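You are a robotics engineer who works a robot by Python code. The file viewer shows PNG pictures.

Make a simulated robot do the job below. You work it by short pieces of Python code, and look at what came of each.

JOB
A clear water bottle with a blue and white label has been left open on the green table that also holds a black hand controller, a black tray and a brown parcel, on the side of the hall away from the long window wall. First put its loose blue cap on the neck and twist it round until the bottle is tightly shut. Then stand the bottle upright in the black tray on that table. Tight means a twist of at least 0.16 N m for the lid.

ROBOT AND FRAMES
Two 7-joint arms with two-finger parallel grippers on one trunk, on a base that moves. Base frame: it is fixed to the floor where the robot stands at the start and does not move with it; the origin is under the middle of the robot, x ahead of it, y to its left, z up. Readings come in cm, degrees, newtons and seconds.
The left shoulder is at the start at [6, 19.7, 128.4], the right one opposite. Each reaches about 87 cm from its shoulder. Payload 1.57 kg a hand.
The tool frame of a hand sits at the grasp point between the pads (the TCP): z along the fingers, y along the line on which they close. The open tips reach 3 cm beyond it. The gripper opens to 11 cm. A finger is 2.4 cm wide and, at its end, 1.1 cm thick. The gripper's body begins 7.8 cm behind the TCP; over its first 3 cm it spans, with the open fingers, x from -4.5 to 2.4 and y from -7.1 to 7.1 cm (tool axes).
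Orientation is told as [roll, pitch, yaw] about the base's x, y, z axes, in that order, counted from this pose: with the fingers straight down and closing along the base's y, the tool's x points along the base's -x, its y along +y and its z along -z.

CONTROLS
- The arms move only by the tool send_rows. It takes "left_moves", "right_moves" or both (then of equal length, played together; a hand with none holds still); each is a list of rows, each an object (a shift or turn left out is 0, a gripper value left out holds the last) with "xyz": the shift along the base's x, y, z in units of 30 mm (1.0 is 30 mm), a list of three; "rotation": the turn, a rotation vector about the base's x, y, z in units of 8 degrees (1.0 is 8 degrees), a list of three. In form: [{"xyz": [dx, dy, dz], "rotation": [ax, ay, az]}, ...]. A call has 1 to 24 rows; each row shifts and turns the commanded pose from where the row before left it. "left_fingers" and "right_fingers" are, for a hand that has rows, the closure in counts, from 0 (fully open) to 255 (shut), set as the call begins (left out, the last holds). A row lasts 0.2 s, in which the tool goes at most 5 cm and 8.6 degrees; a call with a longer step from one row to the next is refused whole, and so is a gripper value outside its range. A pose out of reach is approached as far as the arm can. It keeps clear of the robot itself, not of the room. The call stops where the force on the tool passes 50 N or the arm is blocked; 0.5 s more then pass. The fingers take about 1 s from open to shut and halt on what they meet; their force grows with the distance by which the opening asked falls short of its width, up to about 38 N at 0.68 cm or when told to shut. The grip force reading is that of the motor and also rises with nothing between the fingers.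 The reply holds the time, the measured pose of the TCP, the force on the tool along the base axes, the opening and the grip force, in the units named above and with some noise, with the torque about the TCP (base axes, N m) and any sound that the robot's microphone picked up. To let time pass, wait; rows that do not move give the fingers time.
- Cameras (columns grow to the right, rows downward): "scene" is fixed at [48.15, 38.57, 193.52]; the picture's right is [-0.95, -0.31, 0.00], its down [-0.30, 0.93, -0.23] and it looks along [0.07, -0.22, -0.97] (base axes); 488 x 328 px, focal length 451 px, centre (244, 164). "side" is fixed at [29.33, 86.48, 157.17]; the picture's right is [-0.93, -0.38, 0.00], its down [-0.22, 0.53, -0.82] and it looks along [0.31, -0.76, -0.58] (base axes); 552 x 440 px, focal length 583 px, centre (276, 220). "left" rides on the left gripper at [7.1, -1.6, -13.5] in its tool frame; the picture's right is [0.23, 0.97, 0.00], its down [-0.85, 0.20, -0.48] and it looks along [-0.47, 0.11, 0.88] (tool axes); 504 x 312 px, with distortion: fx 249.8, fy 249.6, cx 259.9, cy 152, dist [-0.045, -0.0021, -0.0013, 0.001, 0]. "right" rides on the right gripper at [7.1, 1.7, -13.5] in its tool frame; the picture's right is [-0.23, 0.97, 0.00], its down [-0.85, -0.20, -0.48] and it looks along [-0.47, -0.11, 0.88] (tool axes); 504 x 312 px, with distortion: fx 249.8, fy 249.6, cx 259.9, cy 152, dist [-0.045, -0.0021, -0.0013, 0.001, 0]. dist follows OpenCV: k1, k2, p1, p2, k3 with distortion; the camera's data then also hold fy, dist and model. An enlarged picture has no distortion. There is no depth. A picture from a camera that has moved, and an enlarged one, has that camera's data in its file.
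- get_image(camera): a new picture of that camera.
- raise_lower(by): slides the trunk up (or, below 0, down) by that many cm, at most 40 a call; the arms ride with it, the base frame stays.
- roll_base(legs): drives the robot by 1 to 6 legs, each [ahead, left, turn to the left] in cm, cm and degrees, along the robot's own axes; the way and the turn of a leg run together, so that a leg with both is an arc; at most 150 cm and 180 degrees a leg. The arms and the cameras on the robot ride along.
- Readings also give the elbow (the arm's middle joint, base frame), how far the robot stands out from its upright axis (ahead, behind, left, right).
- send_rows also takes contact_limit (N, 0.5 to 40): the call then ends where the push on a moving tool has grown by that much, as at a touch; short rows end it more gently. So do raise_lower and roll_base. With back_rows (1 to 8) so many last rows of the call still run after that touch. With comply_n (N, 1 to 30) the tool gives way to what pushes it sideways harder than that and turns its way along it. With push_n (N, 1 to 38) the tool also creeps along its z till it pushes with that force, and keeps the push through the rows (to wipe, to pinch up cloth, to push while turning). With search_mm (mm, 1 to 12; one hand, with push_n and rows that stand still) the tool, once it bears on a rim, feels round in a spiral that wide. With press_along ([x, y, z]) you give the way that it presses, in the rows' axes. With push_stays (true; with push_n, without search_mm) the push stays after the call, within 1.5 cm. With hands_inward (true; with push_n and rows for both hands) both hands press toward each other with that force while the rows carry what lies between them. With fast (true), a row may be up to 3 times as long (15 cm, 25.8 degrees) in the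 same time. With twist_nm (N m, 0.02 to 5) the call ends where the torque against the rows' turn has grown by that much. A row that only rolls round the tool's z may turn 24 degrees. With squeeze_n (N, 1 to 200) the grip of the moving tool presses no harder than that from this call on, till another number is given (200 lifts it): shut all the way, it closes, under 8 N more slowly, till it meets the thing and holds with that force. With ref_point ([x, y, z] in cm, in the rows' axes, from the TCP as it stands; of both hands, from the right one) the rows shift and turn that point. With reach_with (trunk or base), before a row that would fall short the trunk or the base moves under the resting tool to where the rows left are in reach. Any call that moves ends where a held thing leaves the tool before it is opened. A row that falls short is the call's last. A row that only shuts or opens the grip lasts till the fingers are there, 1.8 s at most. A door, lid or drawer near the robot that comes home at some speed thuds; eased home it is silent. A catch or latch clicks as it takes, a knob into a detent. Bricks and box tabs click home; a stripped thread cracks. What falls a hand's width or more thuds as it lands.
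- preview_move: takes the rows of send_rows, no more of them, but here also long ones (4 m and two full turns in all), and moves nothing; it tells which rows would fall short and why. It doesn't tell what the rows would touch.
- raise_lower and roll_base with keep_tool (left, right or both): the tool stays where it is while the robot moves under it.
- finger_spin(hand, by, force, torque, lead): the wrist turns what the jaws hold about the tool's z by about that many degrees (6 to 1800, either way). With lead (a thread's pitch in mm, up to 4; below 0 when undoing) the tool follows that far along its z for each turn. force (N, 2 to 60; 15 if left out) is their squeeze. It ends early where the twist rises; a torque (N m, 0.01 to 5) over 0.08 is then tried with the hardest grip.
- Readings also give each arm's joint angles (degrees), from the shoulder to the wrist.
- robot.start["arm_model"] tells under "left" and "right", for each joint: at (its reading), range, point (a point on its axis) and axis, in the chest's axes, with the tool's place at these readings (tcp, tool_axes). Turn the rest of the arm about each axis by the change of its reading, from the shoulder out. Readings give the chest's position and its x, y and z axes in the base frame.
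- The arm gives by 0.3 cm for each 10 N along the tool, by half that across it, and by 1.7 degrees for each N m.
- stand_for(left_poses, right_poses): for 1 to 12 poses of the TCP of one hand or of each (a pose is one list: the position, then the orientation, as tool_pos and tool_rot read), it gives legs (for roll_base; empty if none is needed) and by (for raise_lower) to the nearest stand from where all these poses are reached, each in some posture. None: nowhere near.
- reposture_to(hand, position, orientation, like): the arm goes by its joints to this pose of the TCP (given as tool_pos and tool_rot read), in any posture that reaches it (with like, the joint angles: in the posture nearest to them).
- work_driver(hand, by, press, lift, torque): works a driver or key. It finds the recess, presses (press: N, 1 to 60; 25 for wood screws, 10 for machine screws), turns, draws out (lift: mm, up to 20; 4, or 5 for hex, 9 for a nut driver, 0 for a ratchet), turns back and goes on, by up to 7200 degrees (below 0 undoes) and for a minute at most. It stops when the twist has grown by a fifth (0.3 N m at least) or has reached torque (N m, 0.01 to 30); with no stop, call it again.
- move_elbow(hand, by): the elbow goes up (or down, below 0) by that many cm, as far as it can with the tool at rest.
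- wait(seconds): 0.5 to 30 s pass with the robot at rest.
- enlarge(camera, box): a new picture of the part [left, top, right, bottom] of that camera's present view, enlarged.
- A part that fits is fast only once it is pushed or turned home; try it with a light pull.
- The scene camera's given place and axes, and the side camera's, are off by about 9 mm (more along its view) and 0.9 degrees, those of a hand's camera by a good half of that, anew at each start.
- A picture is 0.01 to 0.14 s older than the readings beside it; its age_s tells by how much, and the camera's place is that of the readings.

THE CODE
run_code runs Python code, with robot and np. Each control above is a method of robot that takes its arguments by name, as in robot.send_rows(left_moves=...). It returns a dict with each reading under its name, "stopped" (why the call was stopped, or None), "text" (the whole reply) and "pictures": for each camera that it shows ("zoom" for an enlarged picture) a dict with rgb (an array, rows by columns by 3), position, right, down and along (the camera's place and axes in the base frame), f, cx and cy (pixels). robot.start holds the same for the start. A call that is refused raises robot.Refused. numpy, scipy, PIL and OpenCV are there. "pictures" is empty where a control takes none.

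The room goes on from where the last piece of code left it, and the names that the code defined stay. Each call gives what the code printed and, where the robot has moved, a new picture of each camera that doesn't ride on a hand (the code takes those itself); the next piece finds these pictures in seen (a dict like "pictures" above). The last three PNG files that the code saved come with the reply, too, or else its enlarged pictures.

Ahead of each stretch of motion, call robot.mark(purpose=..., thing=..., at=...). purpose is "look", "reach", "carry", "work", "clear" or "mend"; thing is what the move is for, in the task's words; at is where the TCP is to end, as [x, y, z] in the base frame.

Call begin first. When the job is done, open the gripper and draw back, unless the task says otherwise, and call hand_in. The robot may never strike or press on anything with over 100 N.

Request:
begin()

```text
The code runs in /workdir/runs/start0.
t: 0.0
left_tool_pos: [41.35, 31.71, 117.36]
left_tool_rot: [0.0, 0.1, -0.1]
left_force: [0.1, -0.5, 0.3]
left_torque: [0.01, 0.03, 0.01]
left_gripper_width: 10.99
left_grip_force: 0.0
left_joint angles: [13.5, 13.0, -5.9, 114.7, 1.7, 52.3, -20.3]
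left_elbow: [16.32, 22.51, 157.76]
right_tool_pos: [51.53, -7.0, 117.9]
right_tool_rot: [0.0, 0.1, 0.0]
right_force: [0.4, 0.8, -0.2]
right_torque: [-0.03, 0.01, 0.0]
right_gripper_width: 11.0
right_grip_force: 0.1
right_joint angles: [-9.5, 28.7, 8.2, 89.8, -4.5, 61.8, 18.8]
right_elbow: [23.61, -16.4, 153.9]
trunk travel left (down, up): [-77.9, 21.1]
robot x, y, heading: [-0.08, -0.07, 0.0]
stands out: [56.3, 32.1, 38.9, 29.4]
chest position: [0.27, 0.02, 128.31]
chest axes: [[1.0, 0.0, -0.0021], [0.0, 1.0, -0.0008], [0.0021, 0.0008, 1.0]]
at 0 s; pictures: scene, side
```

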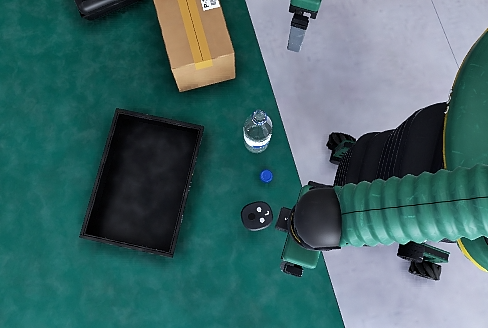

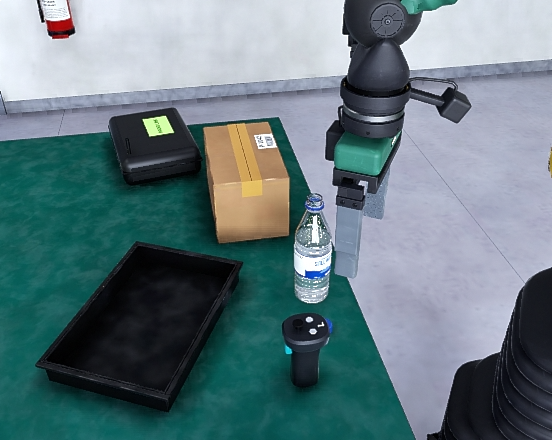

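```python
from PIL import Image
import json
S=robot.start
print(S.keys())
for k,p in S['pictures'].items():
    print(k,{a:b for a,b in p.items() if a!='rgb'})
print(S['arm_model'])
def save(p,name,s=1):
    im=Image.fromarray(np.asarray(p['rgb']).astype(np.uint8))
    if s!=1: im=im.resize((int(im.width*s),int(im.height*s)),Image.LANCZOS)
    im.save(name)
z1=robot.enlarge(camera='scene',box=[215,95,315,245])['pictures']['zoom']
z2=robot.enlarge(camera='side',box=[255,180,375,400])['pictures']['zoom']
for z in (z1,z2): print(z['rgb'].shape,{a:b for a,b in z.items() if a!='rgb'})
```

```text
dict_keys(['stopped', 'text', 't', 'left_tool_pos', 'left_tool_rot', 'left_force', 'left_torque', 'left_gripper_width', 'left_grip_force', 'left_joint angles', 'left_elbow', 'right_tool_pos', 'right_tool_rot', 'right_force', 'right_torque', 'right_gripper_width', 'right_grip_force', 'right_joint angles', 'right_elbow', 'trunk travel left (down, up)', 'robot x, y, heading', 'stands out', 'chest position', 'chest axes', 'pictures', 'arm_model'])
scene {'position': array([ 48.15,  38.57, 193.52]), 'right': array([-0.9518, -0.3068,  0.    ]), 'down': array([-0.2986,  0.9263, -0.2296]), 'along': array([ 0.0704, -0.2185, -0.9733]), 'f': 450.6, 'cx': 244.0, 'cy': 164.0, 'age_s': 0.099}
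right {'position': array([ 44.26,  -5.37, 131.57]), 'right': array([2.270e-01, 9.739e-01, 1.000e-04]), 'down': array([ 0.8554, -0.1995,  0.4781]), 'along': array([ 0.4656, -0.1084, -0.8783]), 'f': 249.8, 'cx': 259.9, 'cy': 152.0, 'fy': 249.6, 'dist': array([-0.045 , -0.0021, -0.0013,  0.001 ,  0.    ]), 'model': 'radial', 'age_s': 0.115}
left {'position': array([ 34.26,  30.11, 130.95]), 'right': array([-0.2255,  0.9743, -0.003 ]), 'down': array([0.8556, 0.1996, 0.4776]), 'along': array([ 0.4659,  0.1051, -0.8786]), 'f': 249.8, 'cx': 259.9, 'cy': 152.0, 'fy': 249.6, 'dist': array([-0.045 , -0.0021, -0.0013,  0.001 ,  0.    ]), 'model': 'radial', 'age_s': 0.117}
side {'position': array([ 29.33,  86.48, 157.17]), 'right': array([-0.9256, -0.3785,  0.    ]), 'down': array([-0.2181,  0.5333, -0.8173]), 'along': array([ 0.3094, -0.7565, -0.5762]), 'f': 582.9, 'cx': 276.0, 'cy': 220.0, 'age_s': 0.103}
{'left': {'at': [13.53, 13.0, -5.88, 114.74, 1.7, 52.27, -20.3], 'range': [[-129.0, 129.0], [-18.0, 155.0], [-147.0, 147.0], [2.0, 147.0], [-164.0, 164.0], [-115.0, 115.0], [-172.0, 172.0]], 'point': [[5.75, 19.62, -9.88], [5.72, 19.62, 0.12], [7.74, 20.1, 9.21], [15.71, 22.39, 29.62], [25.14, 25.76, 26.4], [40.79, 31.54, 13.58], [40.81, 31.55, 6.58]], 'axis': [[-0.0021, -0.0008, 1.0], [-0.234, 0.9722, 0.0003], [-0.2166, -0.0519, -0.9749], [-0.3299, 0.9438, 0.0231], [-0.7438, -0.2749, 0.6093], [-0.3469, 0.9379, -0.0004], [-0.0032, -0.0008, 1.0]], 'slides': [False, False, False, False, False, False, False], 'tcp': [40.87, 31.56, -10.72], 'tool_axes': [[-1.0, 0.0001, -0.0032], [0.0001, 1.0, 0.0008], [0.0032, 0.0008, -1.0]]}, 'right': {'at': [-9.48, 28.67, 8.25, 89.76, -4.46, 61.84, 18.82], 'range': [[-129.0, 129.0], [-18.0, 155.0], [-147.0, 147.0], [2.0, 147.0], [-164.0, 164.0], [-115.0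, 115.0], [-172.0, 172.0]], 'point': [[5.75, -19.81, -9.91], [5.72, -19.82, 0.09], [10.12, -19.09, 8.28], [23.32, -16.38, 25.7], [33.26, -13.28, 24.19], [50.84, -7.28, 14.32], [50.86, -7.27, 7.32]], 'axis': [[0.0021, 0.0008, -1.0], [-0.1647, 0.9863, 0.0004], [0.4713, 0.0783, 0.8785], [-0.2873, 0.9554, 0.069], [0.8359, 0.2852, -0.469], [-0.3228, 0.9465, 0.0002], [0.0031, 0.0013, -1.0]], 'slides': [False, False, False, False, False, False, False], 'tcp': [50.92, -7.25, -9.98], 'tool_axes': [[-1.0, -0.0002, -0.0031], [-0.0002, 1.0, 0.0013], [0.0031, 0.0013, -1.0]]}}
(328, 488, 3) {'position': array([ 48.15,  38.57, 193.52]), 'right': array([-0.9518, -0.3068,  0.    ]), 'down': array([-0.2986,  0.9263, -0.2296]), 'along': array([ 0.0704, -0.2185, -0.9733]), 'f': 985.3, 'cx': 198.1, 'cy': 150.9, 'age_s': 0.099}
(440, 552, 3) {'position': array([ 29.33,  86.48, 157.17]), 'right': array([-0.9256, -0.3785,  0.    ]), 'down': array([-0.2181,  0.5333, -0.8173]), 'along': array([ 0.3094, -0.7565, -0.5762]), 'f': 1165.8, 'cx': 198.0, 'cy': 80.0, 'age_s': 0.103}
at 0 s; pictures: 002_zoom.png, 003_zoom.png
```

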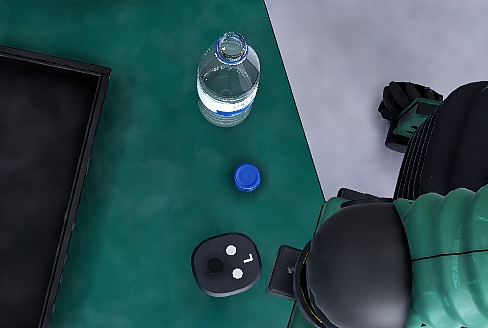

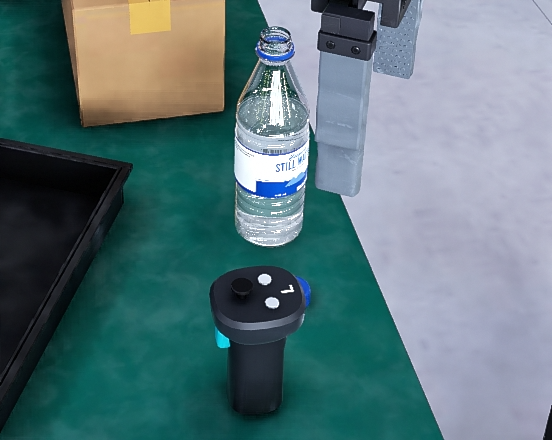

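```python
L0=robot.get_image(camera='left')['pictures']['left']
R0=robot.get_image(camera='right')['pictures']['right']
save(L0,'L0.png',2);save(R0,'R0.png',2)
```

```text
at 0 s; pictures: L0.png, R0.png
```

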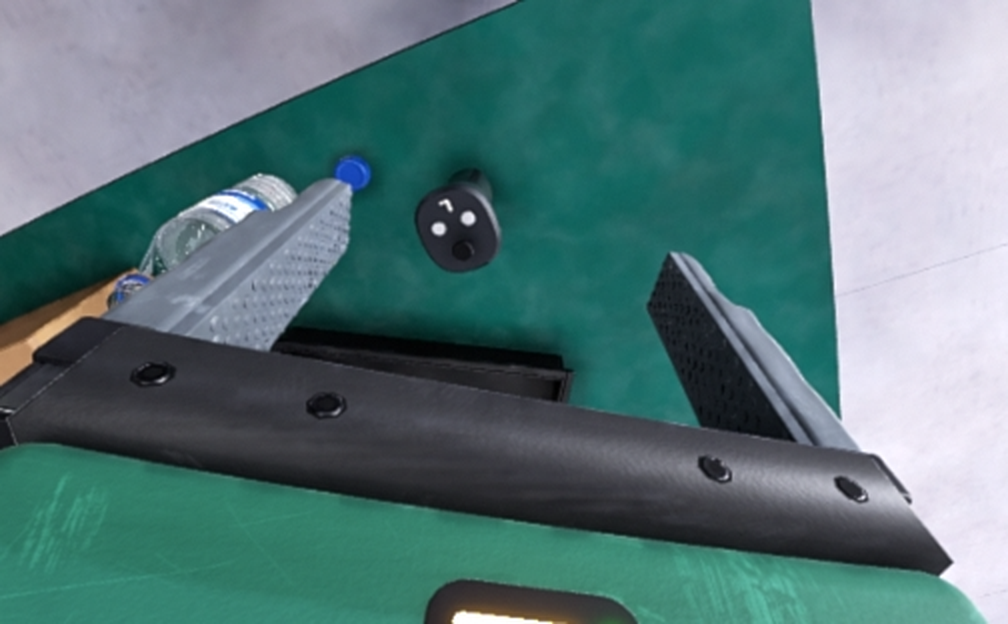

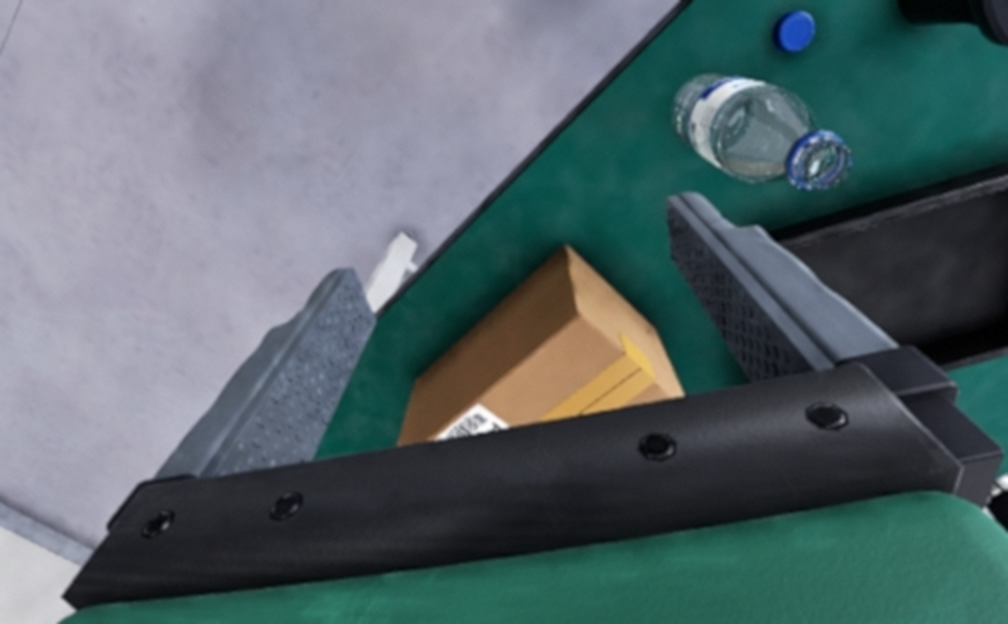

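```python
def zoom(cam,cx,cy,w,name=None):
    W,H={'scene':(488,328),'side':(552,440),'left':(504,312),'right':(504,312)}[cam]
    h=w*H/W
    l=min(max(cx-w/2,0),W-w); t=min(max(cy-h/2,0),H-h)
    z=robot.enlarge(camera=cam,box=[int(round(l)),int(round(t)),int(round(l+w)),int(round(t+h))])['pictures']['zoom']
    if name: save(z,name,2)
    return z
zs=zoom('scene',260,145,122,'a.png')
zd=zoom('side',314,212,92,'b.png')
zr=zoom('right',390,52,168,'c.png')
for z in (zs,zd,zr): print(z['rgb'].shape,{a:b for a,b in z.items() if a!='rgb'})
```

```text
(328, 488, 3) {'position': array([ 48.15,  38.57, 193.52]), 'right': array([-0.9518, -0.3068,  0.    ]), 'down': array([-0.2986,  0.9263, -0.2296]), 'along': array([ 0.0704, -0.2185, -0.9733]), 'f': 1802.3, 'cx': 180.0, 'cy': 240.0, 'age_s': 0.099}
(440, 552, 3) {'position': array([ 29.33,  86.48, 157.17]), 'right': array([-0.9256, -0.3785,  0.    ]), 'down': array([-0.2181,  0.5333, -0.8173]), 'along': array([ 0.3094, -0.7565, -0.5762]), 'f': 3465.9, 'cx': 50.1, 'cy': 267.6, 'age_s': 0.103}
(313, 504, 3) {'position': array([ 44.26,  -5.37, 131.57]), 'right': array([2.270e-01, 9.739e-01, 1.000e-04]), 'down': array([ 0.8554, -0.1995,  0.4781]), 'along': array([ 0.4656, -0.1084, -0.8783]), 'f': 694.4, 'cx': -126.8, 'cy': 446.2, 'age_s': 0.115}
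at 0 s; pictures: a.png, b.png, c.png
```

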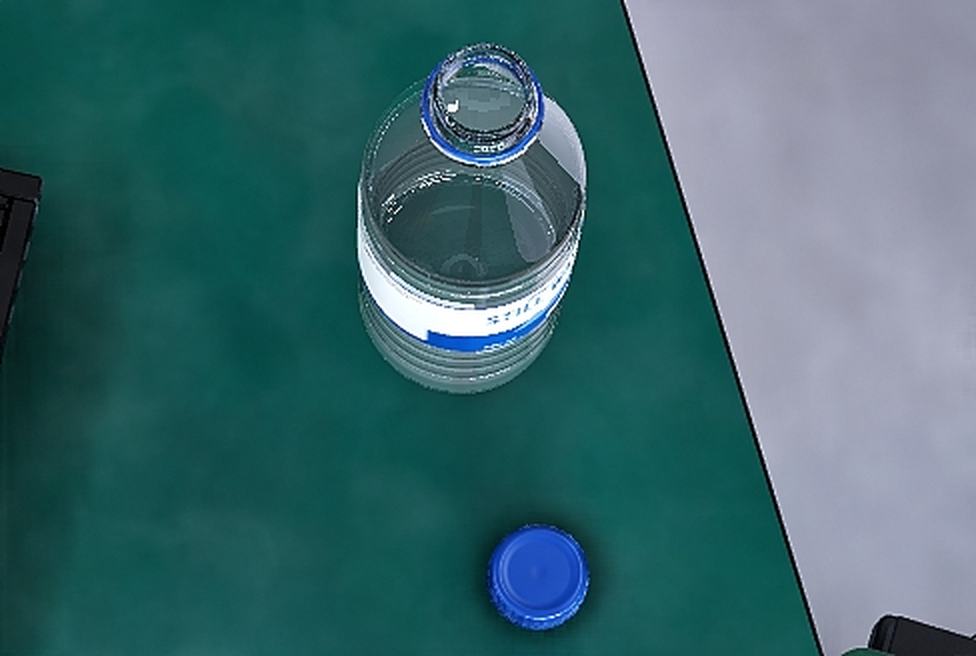

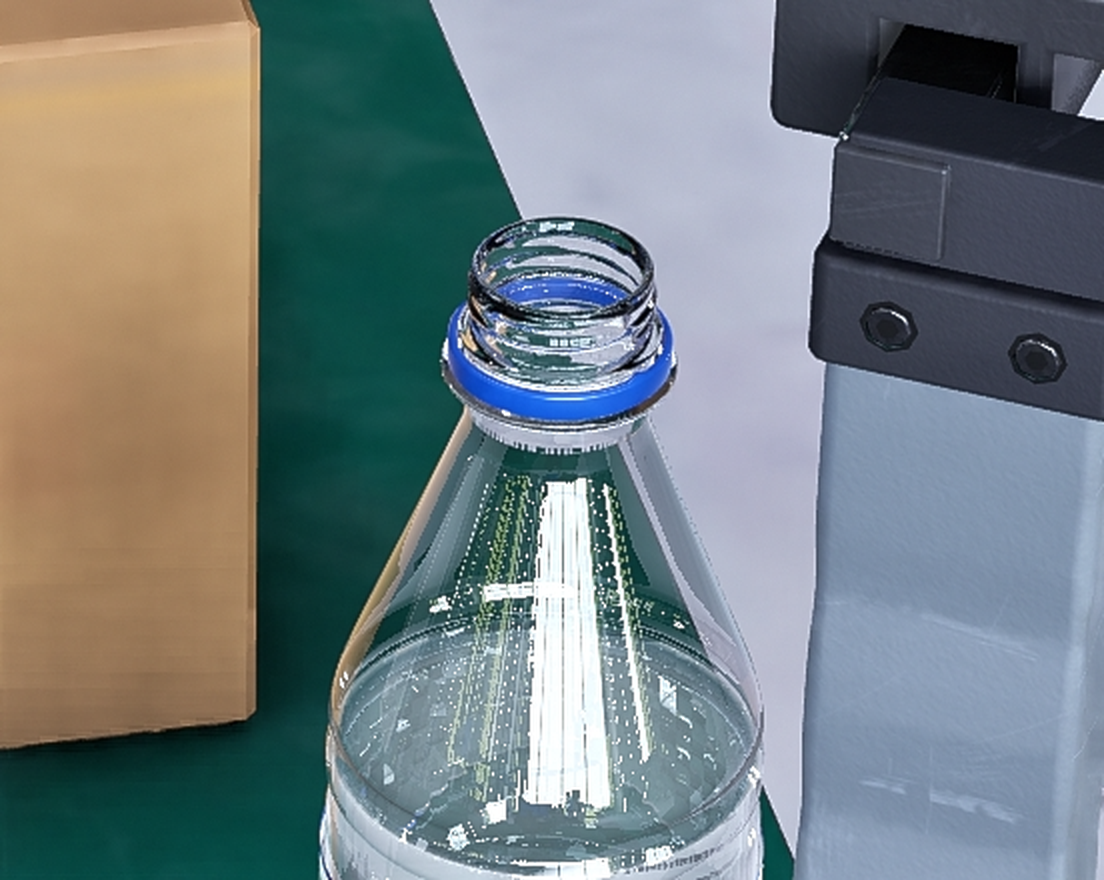

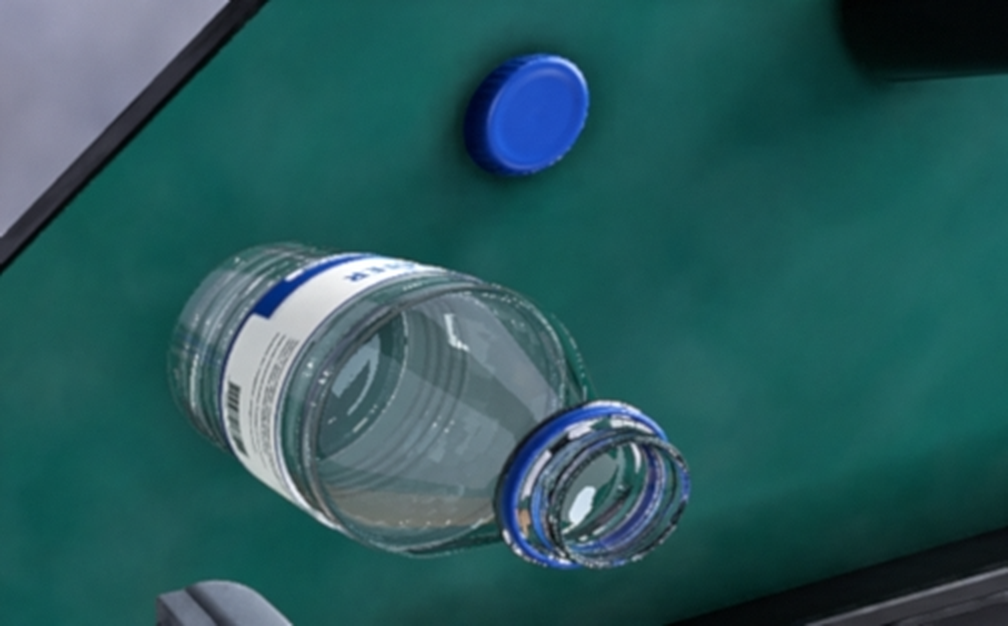

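```python
zl=zoom('left',180,95,126,'a.png')
zl2=zoom('left',95,125,126,'b.png')
zd2=zoom('side',314,320,138,'c.png')
def ray(p,u,v):
    x=(u-p['cx'])/p['f']; y=(v-p['cy'])/p.get('fy',p['f'])
    if 'dist' in p and p['dist'] is not None:
        import cv2
        K=np.array([[p['f'],0,p['cx']],[0,p['fy'],p['cy']],[0,0,1]])
        x,y=cv2.undistortPoints(np.array([[[u,v]]],float),K,np.array(p['dist'],float))[0,0]
    d=np.array(p['along'])+x*np.array(p['right'])+y*np.array(p['down'])
    return np.array(p['position'],float),d/np.linalg.norm(d)
def tri(rs):
    A=np.zeros((3,3));b=np.zeros(3)
    for o,d in rs:
        M=np.eye(3)-np.outer(d,d);A+=M;b+=M@o
    X=np.linalg.solve(A,b)
    return X,[round(float(np.linalg.norm(np.cross(X-o,d))),2) for o,d in rs]
def atz(r,z):
    o,d=r; return o+d*(z-o[2])/d[2]
def proj(p,X):
    q=np.array(X,float)-p['position']
    z=q@p['along']; x=q@p['right']/z; y=q@p['down']/z
    if 'dist' in p and p['dist'] is not None:
        k1,k2,p1,p2,k3=p['dist']; r2=x*x+y*y; s=1+k1*r2+k2*r2*r2
        x,y=x*s+2*p1*x*y+p2*(r2+2*x*x), y*s+p1*(r2+2*y*y)+2*p2*x*y
    return np.array([p['cx']+p['f']*x,p['cy']+p.get('fy',p['f'])*y]).T
mouth=[ray(zs,485/2,92/2),ray(zd,562/2,268/2),ray(zr,622/2,500/2)]
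print(tri(mouth))
for i,j in((0,1),(0,2),(1,2)): print(tri([mouth[i],mouth[j]]))
cap=[ray(zs,540/2,571/2),ray(zr,535/2,114/2)]
print(tri(cap))
```

```text
(array([ 54.16179699,   8.76573452, 105.03847693]), [0.94, 0.53, 0.62])
(array([ 54.68752363,   7.29927702, 103.39097037]), [0.07, 0.07])
(array([ 53.99624204,   8.53575391, 106.28335974]), [0.58, 0.58])
(array([ 53.92950655,   9.43968874, 104.86516432]), [0.0, 0.0])
(array([49.239     , 15.89067557, 87.65595999]), [0.57, 0.57])
at 0 s; pictures: a.png, b.png, c.png
```

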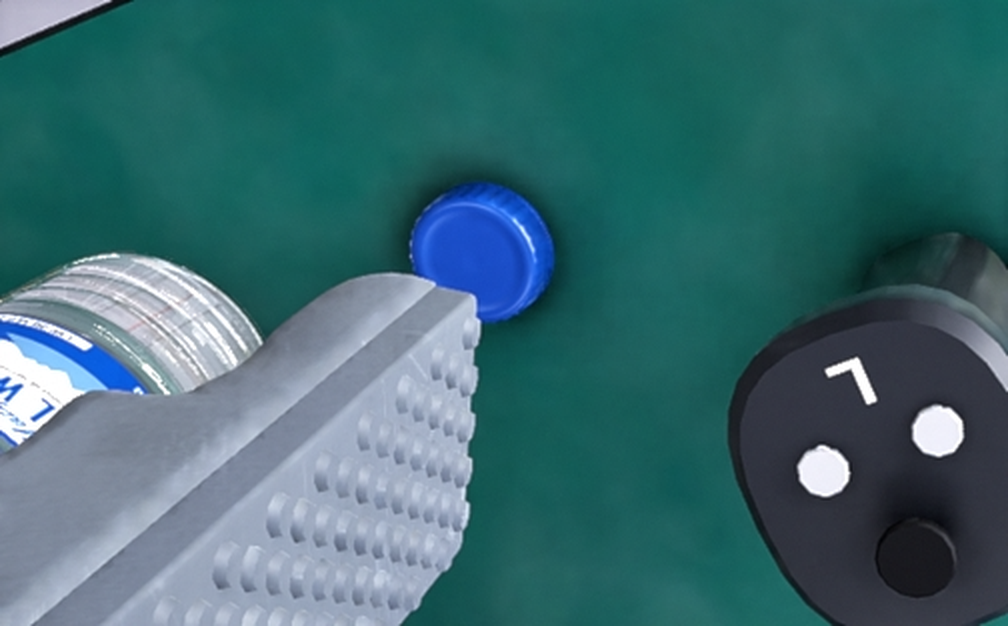

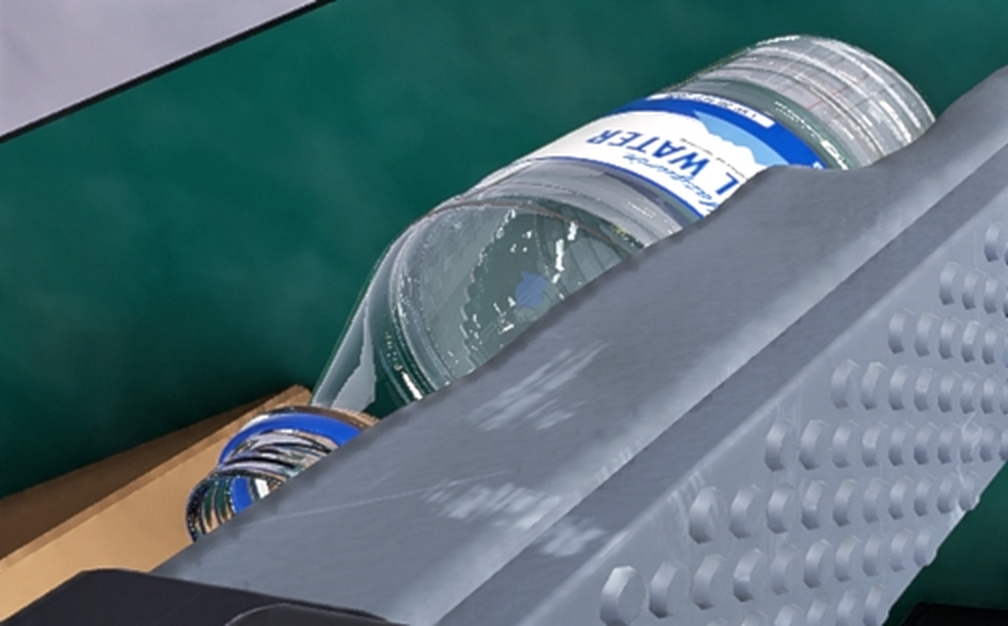

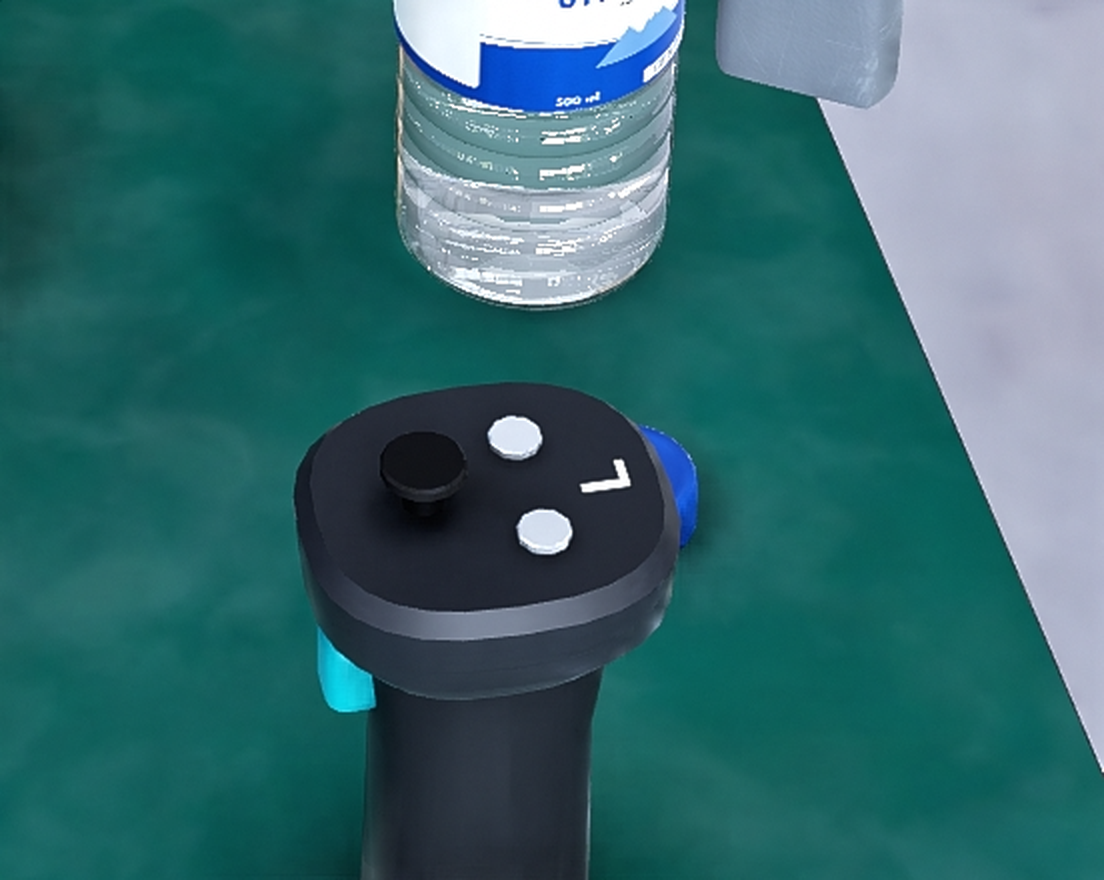

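```python
zs2=zoom('scene',275,235,122,'a.png')
zs3=zoom('scene',245,55,163,'b.png')
zd3=zoom('side',300,200,200,'c.png')
```

```text
at 0 s; pictures: a.png, b.png, c.png
```

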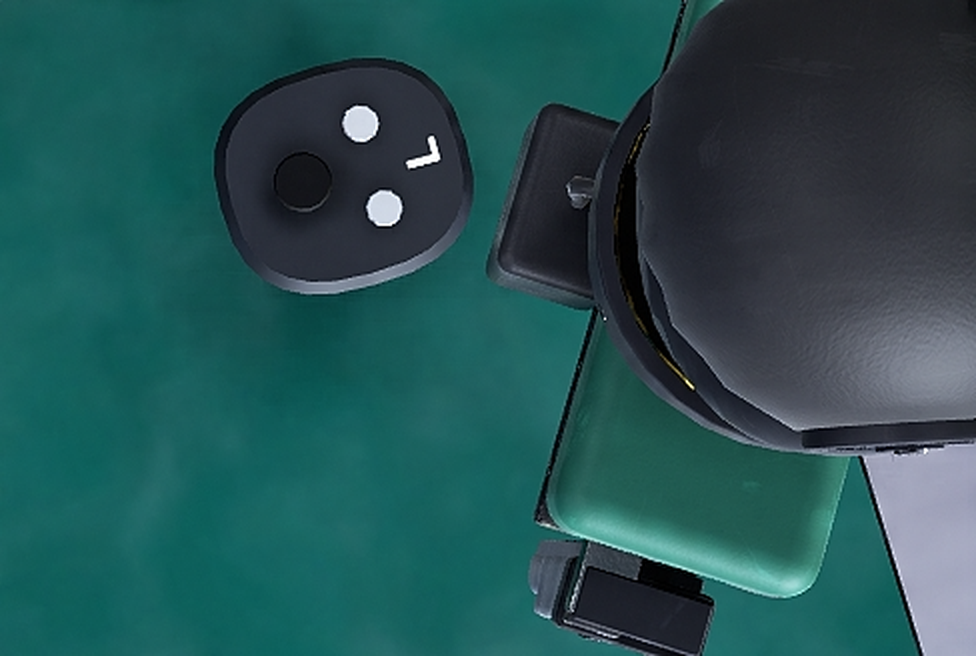

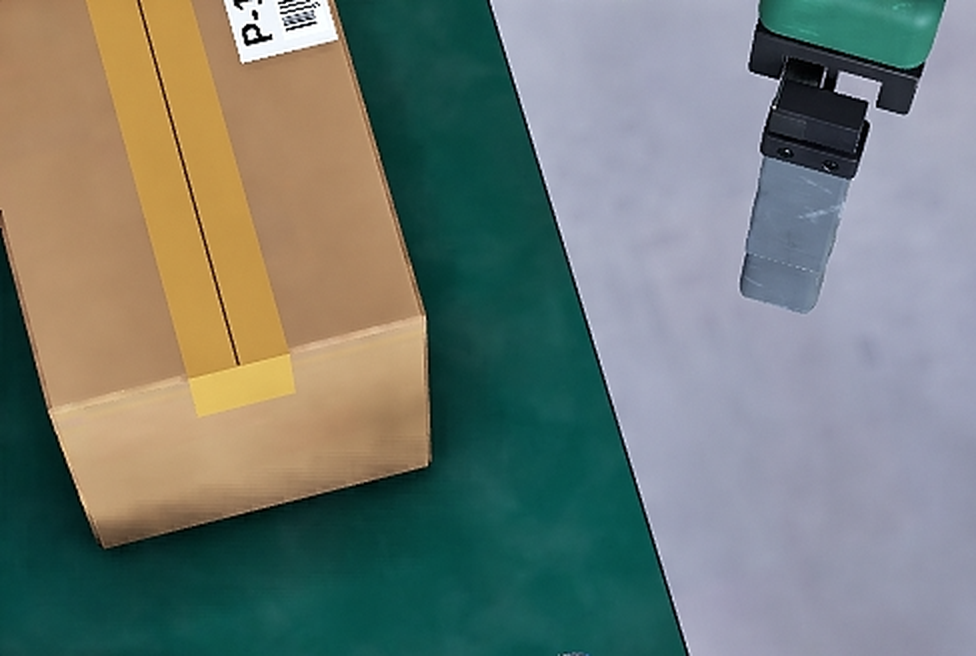

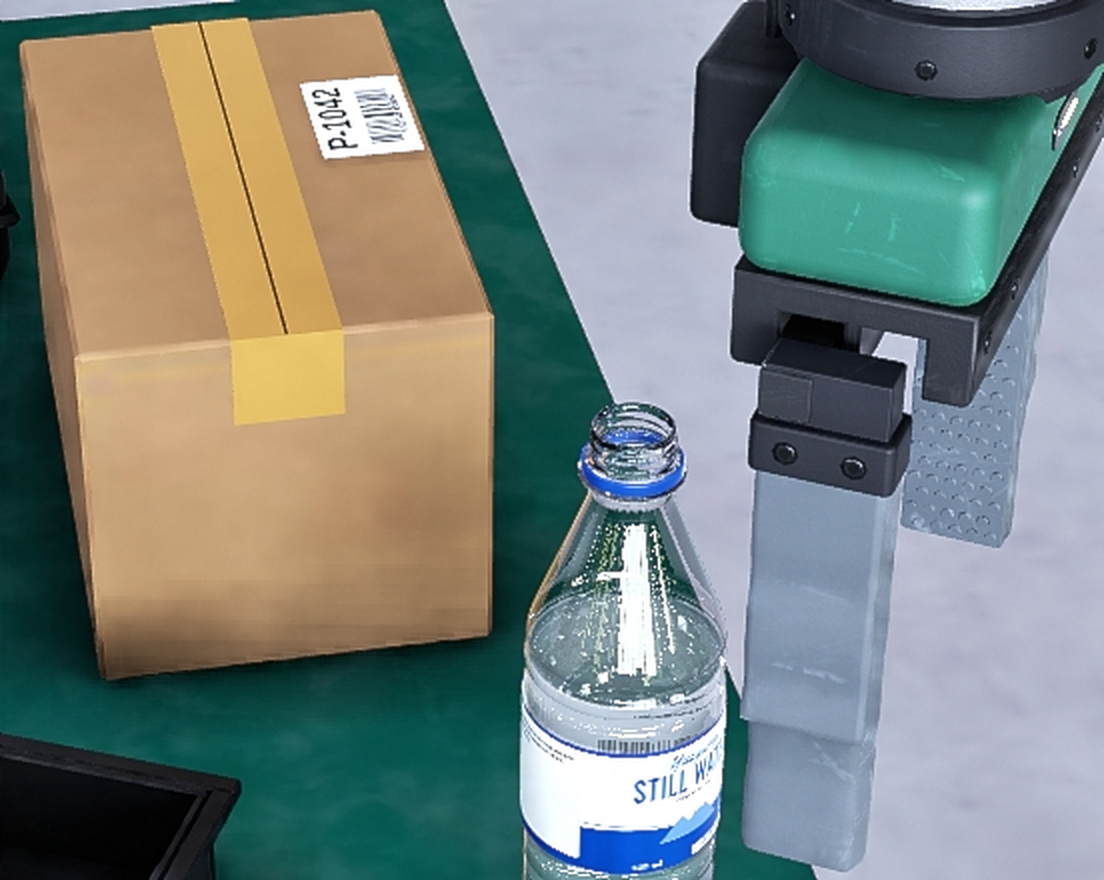

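```python
zr2=zoom('right',265,150,230,'a.png')
zl3=zoom('left',255,135,230,'b.png')
zs4=zoom('scene',143,182,244,'c.png')
```

```text
at 0 s; pictures: a.png, b.png, c.png
```

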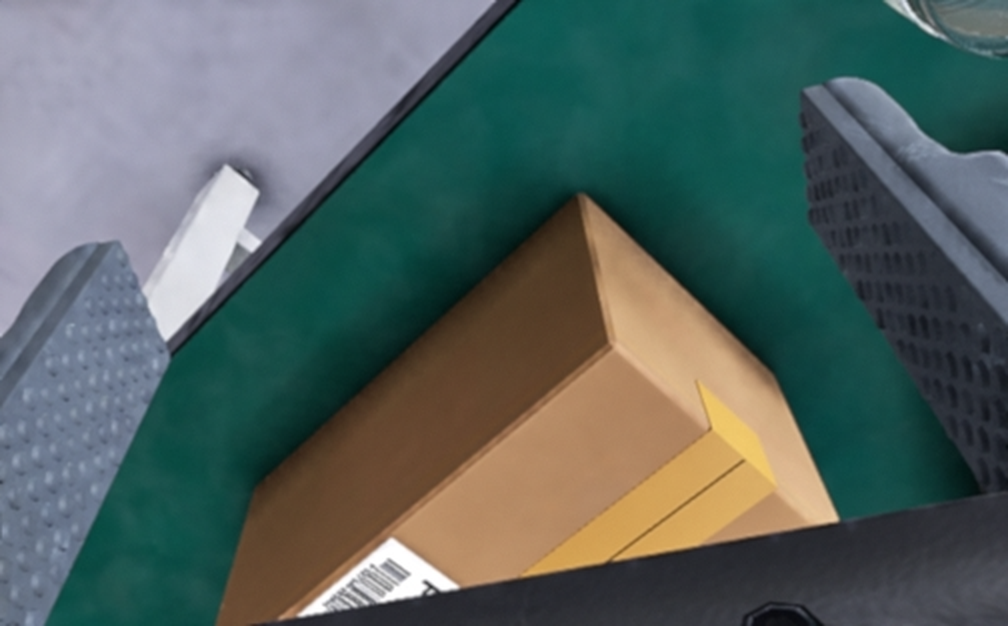

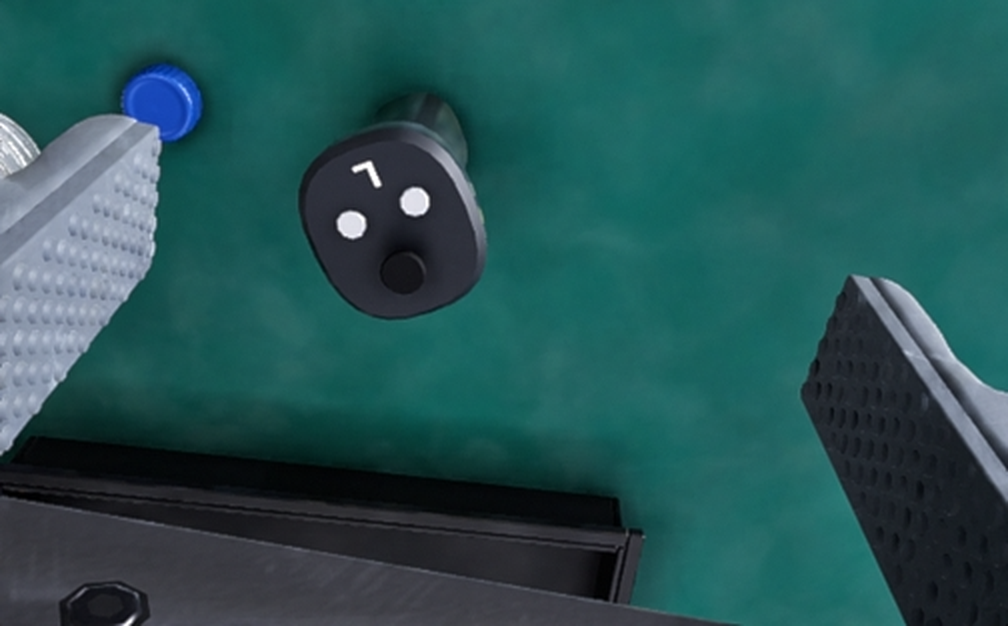

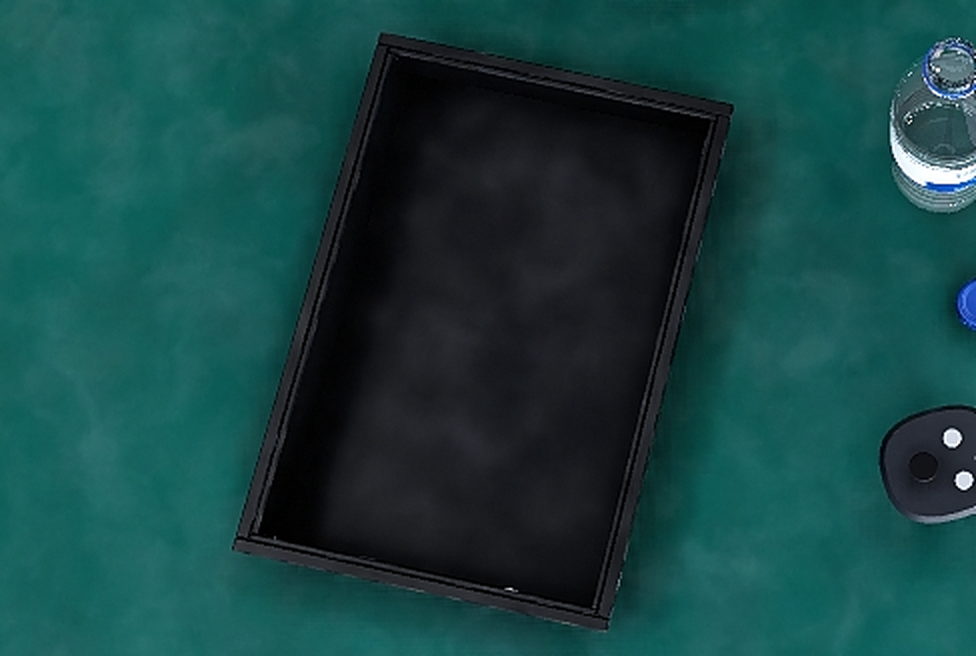

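```python
from scipy.spatial.transform import Rotation as Rot
from scipy.optimize import least_squares
R0T=np.diag([-1.,1,-1])
def toolR(rpy): return Rot.from_euler('xyz',rpy,degrees=True).as_matrix()@R0T
def rpy_of(R): return Rot.from_matrix(R@R0T).as_euler('xyz',degrees=True)
def pose(r,h): return np.array(r[h+'_tool_pos'],float),toolR(r[h+'_tool_rot'])
PL=pose(S,'left');PR=pose(S,'right')
def tag(p,cam,P=None):
    p['cam']=cam;p['P']=P;return p
for z in (zs,zs2,zs3,zs4,z1): tag(z,'scene')
for z in (zd,zd2,zd3,z2): tag(z,'side')
for z in (zl,zl2,zl3,L0): tag(z,'left',PL)
for z in (zr,zr2,R0): tag(z,'right',PR)
obs={
'mouth':[(zs,485,92),(zd,562,268),(zr,622,500)],
'cap':[(zs,540,571),(zr,535,114),(zl,474,260)],
'bA':[(zs2,360,123),(zd2,515,436),(zl,823,471)],
'bB':[(zs2,384,208),(zd2,544,530),(zl,938,431)],
'stick':[(zs2,302,181),(zd2,423,459),(zl,916,559)],
'Lc':[(zs2,437,158),(zd2,627,483),(zl,857,361)],
't1':[(zs3,290,353),(zd3,343,330),(zr2,711,428)],
't2':[(zs3,295,392),(zd3,345,413),(zr2,696,379)],
't3':[(zs3,189,379),(zd3,231,340),(zr2,776,487)],
'seam':[(zs3,239,365),(zd3,286,333),(zr2,745,460)],
'ptop':[(zs3,424,315),(zd3,492,314),(zr2,611,344)],
'pbot':[(zs3,430,465),(zd3,491,635),(zr2,581,193)],
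'pbot2':[(zs3,105,548),(zd3,104,680),(zr2,776,376)],
'lab':[(zs3,337,40),(zd3,424,150),(zr2,392,538)],
'tray1':[(zs4,608,630),(zl3,643,531)],
}
def W(P,q): return P[0]+P[1]@np.array(q,float)
known=[(zl3,851,276,W(PL,[1.2,5.5,3])),(zl3,802,394,W(PL,[-1.2,5.5,3])),(zl3,159,126,W(PL,[1.2,-5.5,3])),(zl3,153,255,W(PL,[-1.2,-5.5,3])),
(zr2,803,90,W(PR,[1.2,5.5,3])),(zr2,808,218,W(PR,[-1.2,5.5,3])),(zr2,119,241,W(PR,[1.2,-5.5,3])),(zr2,170,355,W(PR,[-1.2,-5.5,3])),
(zd3,902,526,W(PL,[-1.2,-5.5,3])),(zd3,1003,548,W(PL,[1.2,-5.5,3])),(zd3,797,857,W(PL,[0,6.5,3])),(zs3,775,305,W(PR,[0,6.5,3]))]
for p,u,v,X in known: print(p['cam'],(u,v),(proj(p,X)*2).round())
cams=['scene','side','left','right']
def corr(p,c):
    d=c[p['cam']]
    A=np.array([p['right'],p['down'],p['along']]).T
    A2=A@Rot.from_rotvec(np.radians(d[3:])).as_matrix()
    q={k:v for k,v in p.items()}
    q['position']=p['position']+A@d[:3];q['right'],q['down'],q['along']=A2.T
    return q
def BA(obs,known,verbose=True):
    names=list(obs)
    X0=[tri([ray(p,u/2,v/2) for p,u,v in obs[n]])[0] for n in names]
    def un(x): return {c:x[6*i:6*i+6] for i,c in enumerate(cams)},dict(zip(names,x[24:].reshape(-1,3)))
    def res(x):
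        c,Xs=un(x);r=[]
        for k in cams:
            s=1 if k in('scene','side') else .55
            r+=list(c[k][:3]/(np.array([.5,.5,.8])*s))+list(c[k][3:]/(.55*s))
        for n in names:
            for p,u,v in obs[n]:
                q=corr(p,c);dist=(Xs[n]-q['position'])@q['along']
                r+=list((proj(q,Xs[n])-[u/2,v/2])/p['f']*dist/(0.04+0.0004*dist))
        for p,u,v,X in known:
            q=corr(p,c);dist=(X-q['position'])@q['along']
            r+=list((proj(q,X)-[u/2,v/2])/p['f']*dist/0.13)
        return np.array(r)
    sol=least_squares(res,np.r_[np.zeros(24),np.ravel(X0)],loss='soft_l1',f_scale=2)
    c,Xs=un(sol.x)
    sd=np.sqrt(np.diag(np.linalg.inv(sol.jac.T@sol.jac)))
    if verbose:
        print('cost',sol.cost,'max',np.abs(sol.fun).max())
        for k in cams: print(k,c[k].round(2))
        for i,n in enumerate(names): print(n,Xs[n].round(2),sd[24+3*i:27+3*i].round(2),tri([ray(corr(p,c),u/2,v/2) for p,u,v in obs[n]])[1])
    return c,Xs
C,XS=BA(obs,known)
for p,u,v,X in known: print(p['cam'],(u,v),(proj(corr(p,C),X)*2).round())
```

```text
left (851, 276) [863. 300.]
left (802, 394) [813. 420.]
left (159, 126) [203. 152.]
left (153, 255) [190. 290.]
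right (803, 90) [808.  96.]
right (808, 218) [820. 231.]
right (119, 241) [152. 240.]
right (170, 355) [202. 359.]
side (902, 526) [877. 549.]
side (1003, 548) [978. 571.]
side (797, 857) [773. 877.]
scene (775, 305) [758. 375.]
cost 14.43793108186296 max 2.2714316478362084
scene [-0.6   0.14  0.15 -1.25  0.08  0.3 ]
side [ 0.18 -0.14  0.52 -0.52 -0.53  0.11]
left [0.36 0.36 0.6  0.02 0.06 0.2 ]
right [ 0.29 -0.04  0.46 -0.39  0.16 -0.01]
mouth [ 54.48   9.94 104.12] [0.09 0.09 0.16] [0.05, 0.03, 0.03]
cap [49.54 17.73 84.21] [0.13 0.13 0.29] [0.02, 0.01, 0.02]
bA [48.82 27.51 94.69] [0.11 0.11 0.21] [0.01, 0.01, 0.02]
bB [47.52 29.54 94.71] [0.11 0.11 0.21] [0.01, 0.01, 0.01]
stick [49.84 29.6  95.65] [0.11 0.1  0.2 ] [0.0, 0.01, 0.01]
Lc [46.53 27.8  94.63] [0.1  0.11 0.21] [0.01, 0.0, 0.01]
t1 [69.3  -1.85 97.28] [0.16 0.12 0.25] [0.01, 0.01, 0.01]
t2 [69.3  -1.81 93.8 ] [0.17 0.13 0.27] [0.02, 0.01, 0.02]
t3 [72.66  0.29 97.29] [0.17 0.12 0.25] [0.03, 0.02, 0.02]
seam [71.   -0.76 97.38] [0.17 0.12 0.25] [0.02, 0.02, 0.01]
ptop [64.86 -4.93 97.2 ] [0.15 0.12 0.25] [0.02, 0.01, 0.03]
pbot [64.81 -4.82 82.94] [0.18 0.16 0.35] [0.06, 0.04, 0.03]
pbot2 [77.16  3.25 83.06] [0.23 0.16 0.35] [0.06, 0.04, 0.04]
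lab [ 71.71 -15.05  97.28] [0.21 0.19 0.31] [0.02, 0.02, 0.01]
tray1 [64.47 43.28 87.04] [0.19 0.17 0.36] [0.02, 0.02]
left (851, 276) [851. 274.]
left (802, 394) [800. 400.]
left (159, 126) [165. 122.]
left (153, 255) [155. 266.]
right (803, 90) [795.  84.]
right (808, 218) [808. 224.]
right (119, 241) [122. 233.]
right (170, 355) [175. 355.]
side (902, 526) [902. 525.]
side (1003, 548) [1005.  547.]
side (797, 857) [797. 857.]
scene (775, 305) [772. 306.]
at 0 s; pictures: none, as the robot has not moved
```

```python
def cr(p,u,v,s=2): return ray(corr(p,C),u/s,v/s)
sc0=tag(S['pictures']['scene'],'scene');sd0=tag(S['pictures']['side'],'side')
print('tray rim',[atz(cr(zs4,u,v),87.0).round(1) for u,v in((380,33),(734,105),(608,630),(232,548))])
print('tray rim tri',tri([cr(zs4,734,105),cr(zd3,240,779)]),tri([cr(zs4,380,33),cr(sd0,135,241,1)]),tri([cr(zs4,232,548),cr(sd0,36,365,1)]))
print('table edge',[atz(cr(p,u,v),83).round(1) for p,u,v in((zs3,490,0),(zs3,688,655),(zs,822,655),(zs2,920,655))])
print('cap d',np.linalg.norm(atz(cr(zs,489,577),83.7)-atz(cr(zs,590,577),83.7)))
print('mouth d',np.linalg.norm(atz(cr(zd,470,268),104.1)-atz(cr(zd,655,268),104.1)))
print('ctrl outline',[atz(cr(zs2,u,v),94).round(1) for u,v in((214,180),(240,100),(370,57),(440,85),(474,190),(430,265),(315,294),(245,260))])
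# bottle profile from side camera
B=XS['mouth'][:2]
def prof(p,u,v):
    o,d=cr(p,u,v); t=((B-o[:2])@d[:2])/(d[:2]@d[:2]); X=o+t*d
    return round(float(np.cross(d[:2],X[:2]-B)/np.linalg.norm(d[:2])),2),round(X[2],2)
for p,pts in((zd,[(443,362),(678,362),(448,350),(674,350),(465,410),(652,415),(400,545),(712,545),(328,720),(762,720),(320,850),(762,850)]),(zd3,[(521,720),(725,720),(521,800),(720,800)]),(zd2,[(393,10),(685,10),(397,100),(676,100),(396,200),(671,200)])):
    print([prof(p,u,v) for u,v in pts])
zb=zoom('side',313,250,150,'a.png')
tag(zb,'side')
from PIL import ImageDraw
im=Image.open('a.png');dr=ImageDraw.Draw(im)
q=corr(zb,C)
o=q['position'][:2]-B;o/=np.linalg.norm(o)
for z in range(83,100):
    u,v=proj(q,np.r_[B+3.25*o,z])*2
    dr.line([u-8,v,u+8,v],fill='red');dr.text((u+12,v-5),str(z),fill='red')
im.save('a.png')
```

```text
tray rim [array([90. , 13.4, 87. ]), array([67.6, 11.1, 87. ]), array([64.5, 43.3, 87. ]), array([86.9, 45.5, 87. ])]
tray rim tri (array([67.56850857, 11.2476208 , 87.36113361]), [0.02, 0.02]) (array([89.9251733 , 13.44127979, 87.27670783]), [0.03, 0.03]) (array([86.76177923, 45.36922566, 87.12704538]), [0.15, 0.15])
table edge [array([ 69.1, -27. ,  83. ]), array([51.6,  0.2, 83. ]), array([40.4, 17.4, 83. ]), array([28.3, 36.3, 83. ])]
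cap d 3.1231465494022563
mouth d 2.5514872993424924
ctrl outline [array([52.2, 30.2, 94. ]), array([52.2, 27.8, 94. ]), array([49.1, 25.6, 94. ]), array([47. , 25.8, 94. ]), array([45.3, 28.3, 94. ]), array([45.8, 30.6, 94. ]), array([48.6, 32.3, 94. ]), array([50.7, 32. , 94. ])]
[(1.62, np.float64(102.5)), (-1.64, np.float64(102.64)), (1.56, np.float64(102.7)), (-1.58, np.float64(102.84)), (1.3, np.float64(101.69)), (-1.32, np.float64(101.72)), (2.16, np.float64(99.34)), (-2.25, np.float64(99.56)), (3.15, np.float64(96.22)), (-3.1, np.float64(96.53)), (3.24, np.float64(93.83)), (-3.22, np.float64(94.16))]
[(3.25, np.float64(92.84)), (-3.23, np.float64(93.18)), (3.21, np.float64(89.5)), (-3.23, np.float64(89.87))]
[(3.25, np.float64(89.32)), (-3.25, np.float64(89.69)), (3.13, np.float64(86.65)), (-3.18, np.float64(87.02)), (3.11, np.float64(83.58)), (-3.21, np.float64(83.98))]
at 0 s; pictures: a.png
```

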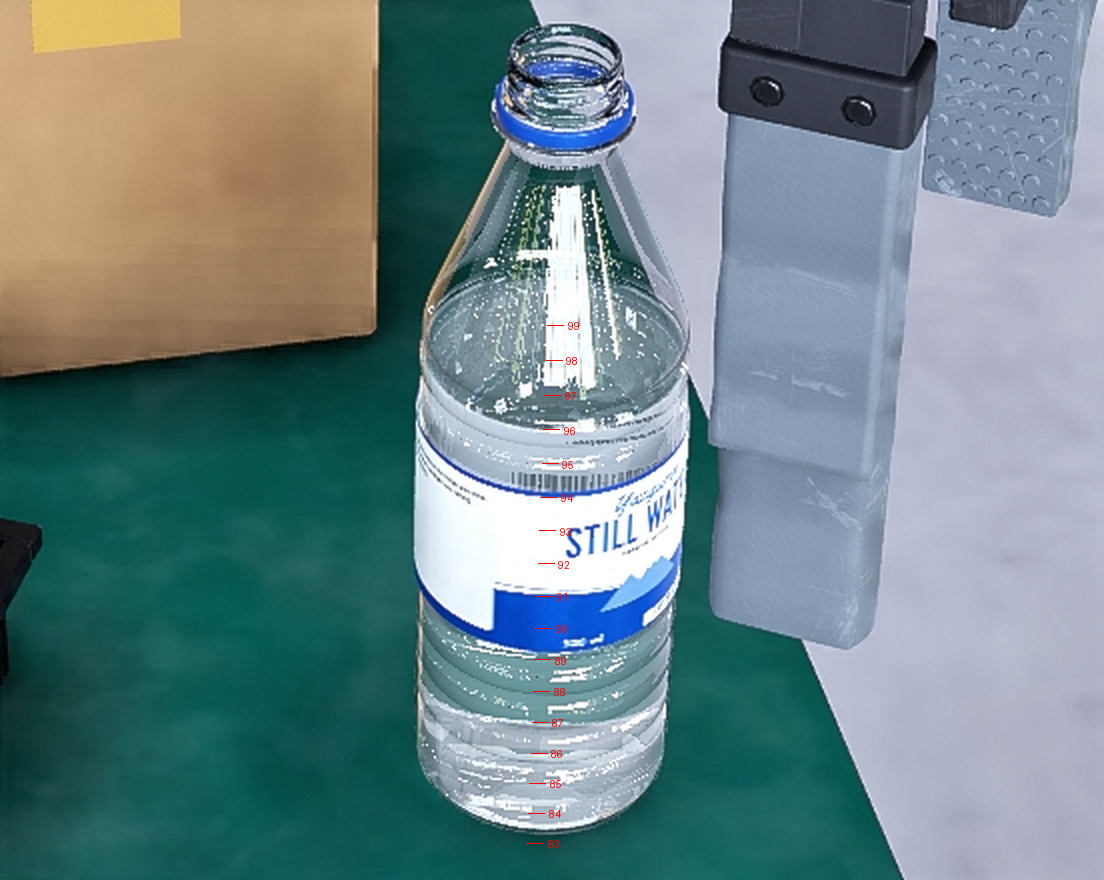

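```python
from scipy.spatial.transform import Slerp
from scipy.interpolate import PchipInterpolator, CubicSpline
CAP=XS['cap'].copy(); B=XS['mouth'][:2].copy()
def rows_from(Ps,Rs):
    out=[]
    for i in range(1,len(Ps)):
        rv=Rot.from_matrix(Rs[i]@Rs[i-1].T).as_rotvec(degrees=True)
        out.append({'xyz':[float(a) for a in (Ps[i]-Ps[i-1])/3],'rotation':[float(a) for a in rv/8]})
    return out
def ease(n,k=0.7):
    t=np.linspace(0,1,n+1); return (1-k)*t+k*(3*t*t-2*t**3)
def bez(pts,s):
    from math import comb
    pts=np.array(pts,float);m=len(pts)-1
    return sum(comb(m,i)*((1-s)**(m-i)*s**i)[:,None]*pts[i] for i in range(m+1))
def path(P0,ctrl,R1,n,rspan=(0,1),k=0.7):
    s=ease(n,k);Ps=bez([P0[0]]+list(ctrl),s)
    sr=np.clip((s-rspan[0])/(rspan[1]-rspan[0]),0,1)
    Rs=Slerp([0,1],Rot.from_matrix([P0[1],R1]))(sr).as_matrix()
    return rows_from(Ps,Rs)
def chk(rows): return round(max(np.linalg.norm(r['xyz'])*3 for r in rows),2),round(max(np.linalg.norm(r['rotation'])*8 for r in rows),2)
def show(r):
    print(r['text'])
print(toolR([0,-65,45]).round(2))
lp=[[49.5,17.7,86.2,0,0,-58],[54.5,9.9,109,0,0,120],[54.5,9.9,106,0,0,-150]]
rp=[[45.3,0.7,95,0,-65,45],[54.5,9.9,92.5,0,-65,45],[75,22,100,0,-65,33],[75,22,92.8,0,-65,33]]
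print(robot.stand_for(left_poses=lp,right_poses=rp))
rr=path(PR,[[45.3,0.7,107]],toolR([0,-65,45]),14);print(chk(rr))
print(robot.preview_move(right_moves=rr))
rr2=rr+path((np.array([45.3,0.7,107]),toolR([0,-65,45])),[[54.5,9.9,104.5]],toolR([0,-65,45]),2)+path((np.array([54.5,9.9,104.5]),toolR([0,-65,45])),[[54.5,9.9,114],[75,22,114],[75,22,104.8]],toolR([0,-65,33]),8)
print(robot.preview_move(right_moves=rr2))
```

```text
[[-0.3  -0.71  0.64]
 [-0.3   0.71  0.64]
 [-0.91  0.   -0.42]]
{'stopped': None, 'text': 'legs: [[15.0, 15.0, 0.0], [0.0, 0.0, -15.0]]\nby: 0.0', 'legs': [[15.0, 15.0, 0.0], [0.0, 0.0, -15.0]], 'by': 0.0, 'pictures': {}}
(np.float64(1.41), np.float64(7.45))
{'stopped': None, 'text': 'every row is in reach', 'every row is in reach': '', 'pictures': {}}
{'stopped': None, 'text': 'every row is in reach', 'every row is in reach': '', 'pictures': {}}
at 0 s; pictures: scene, side
```

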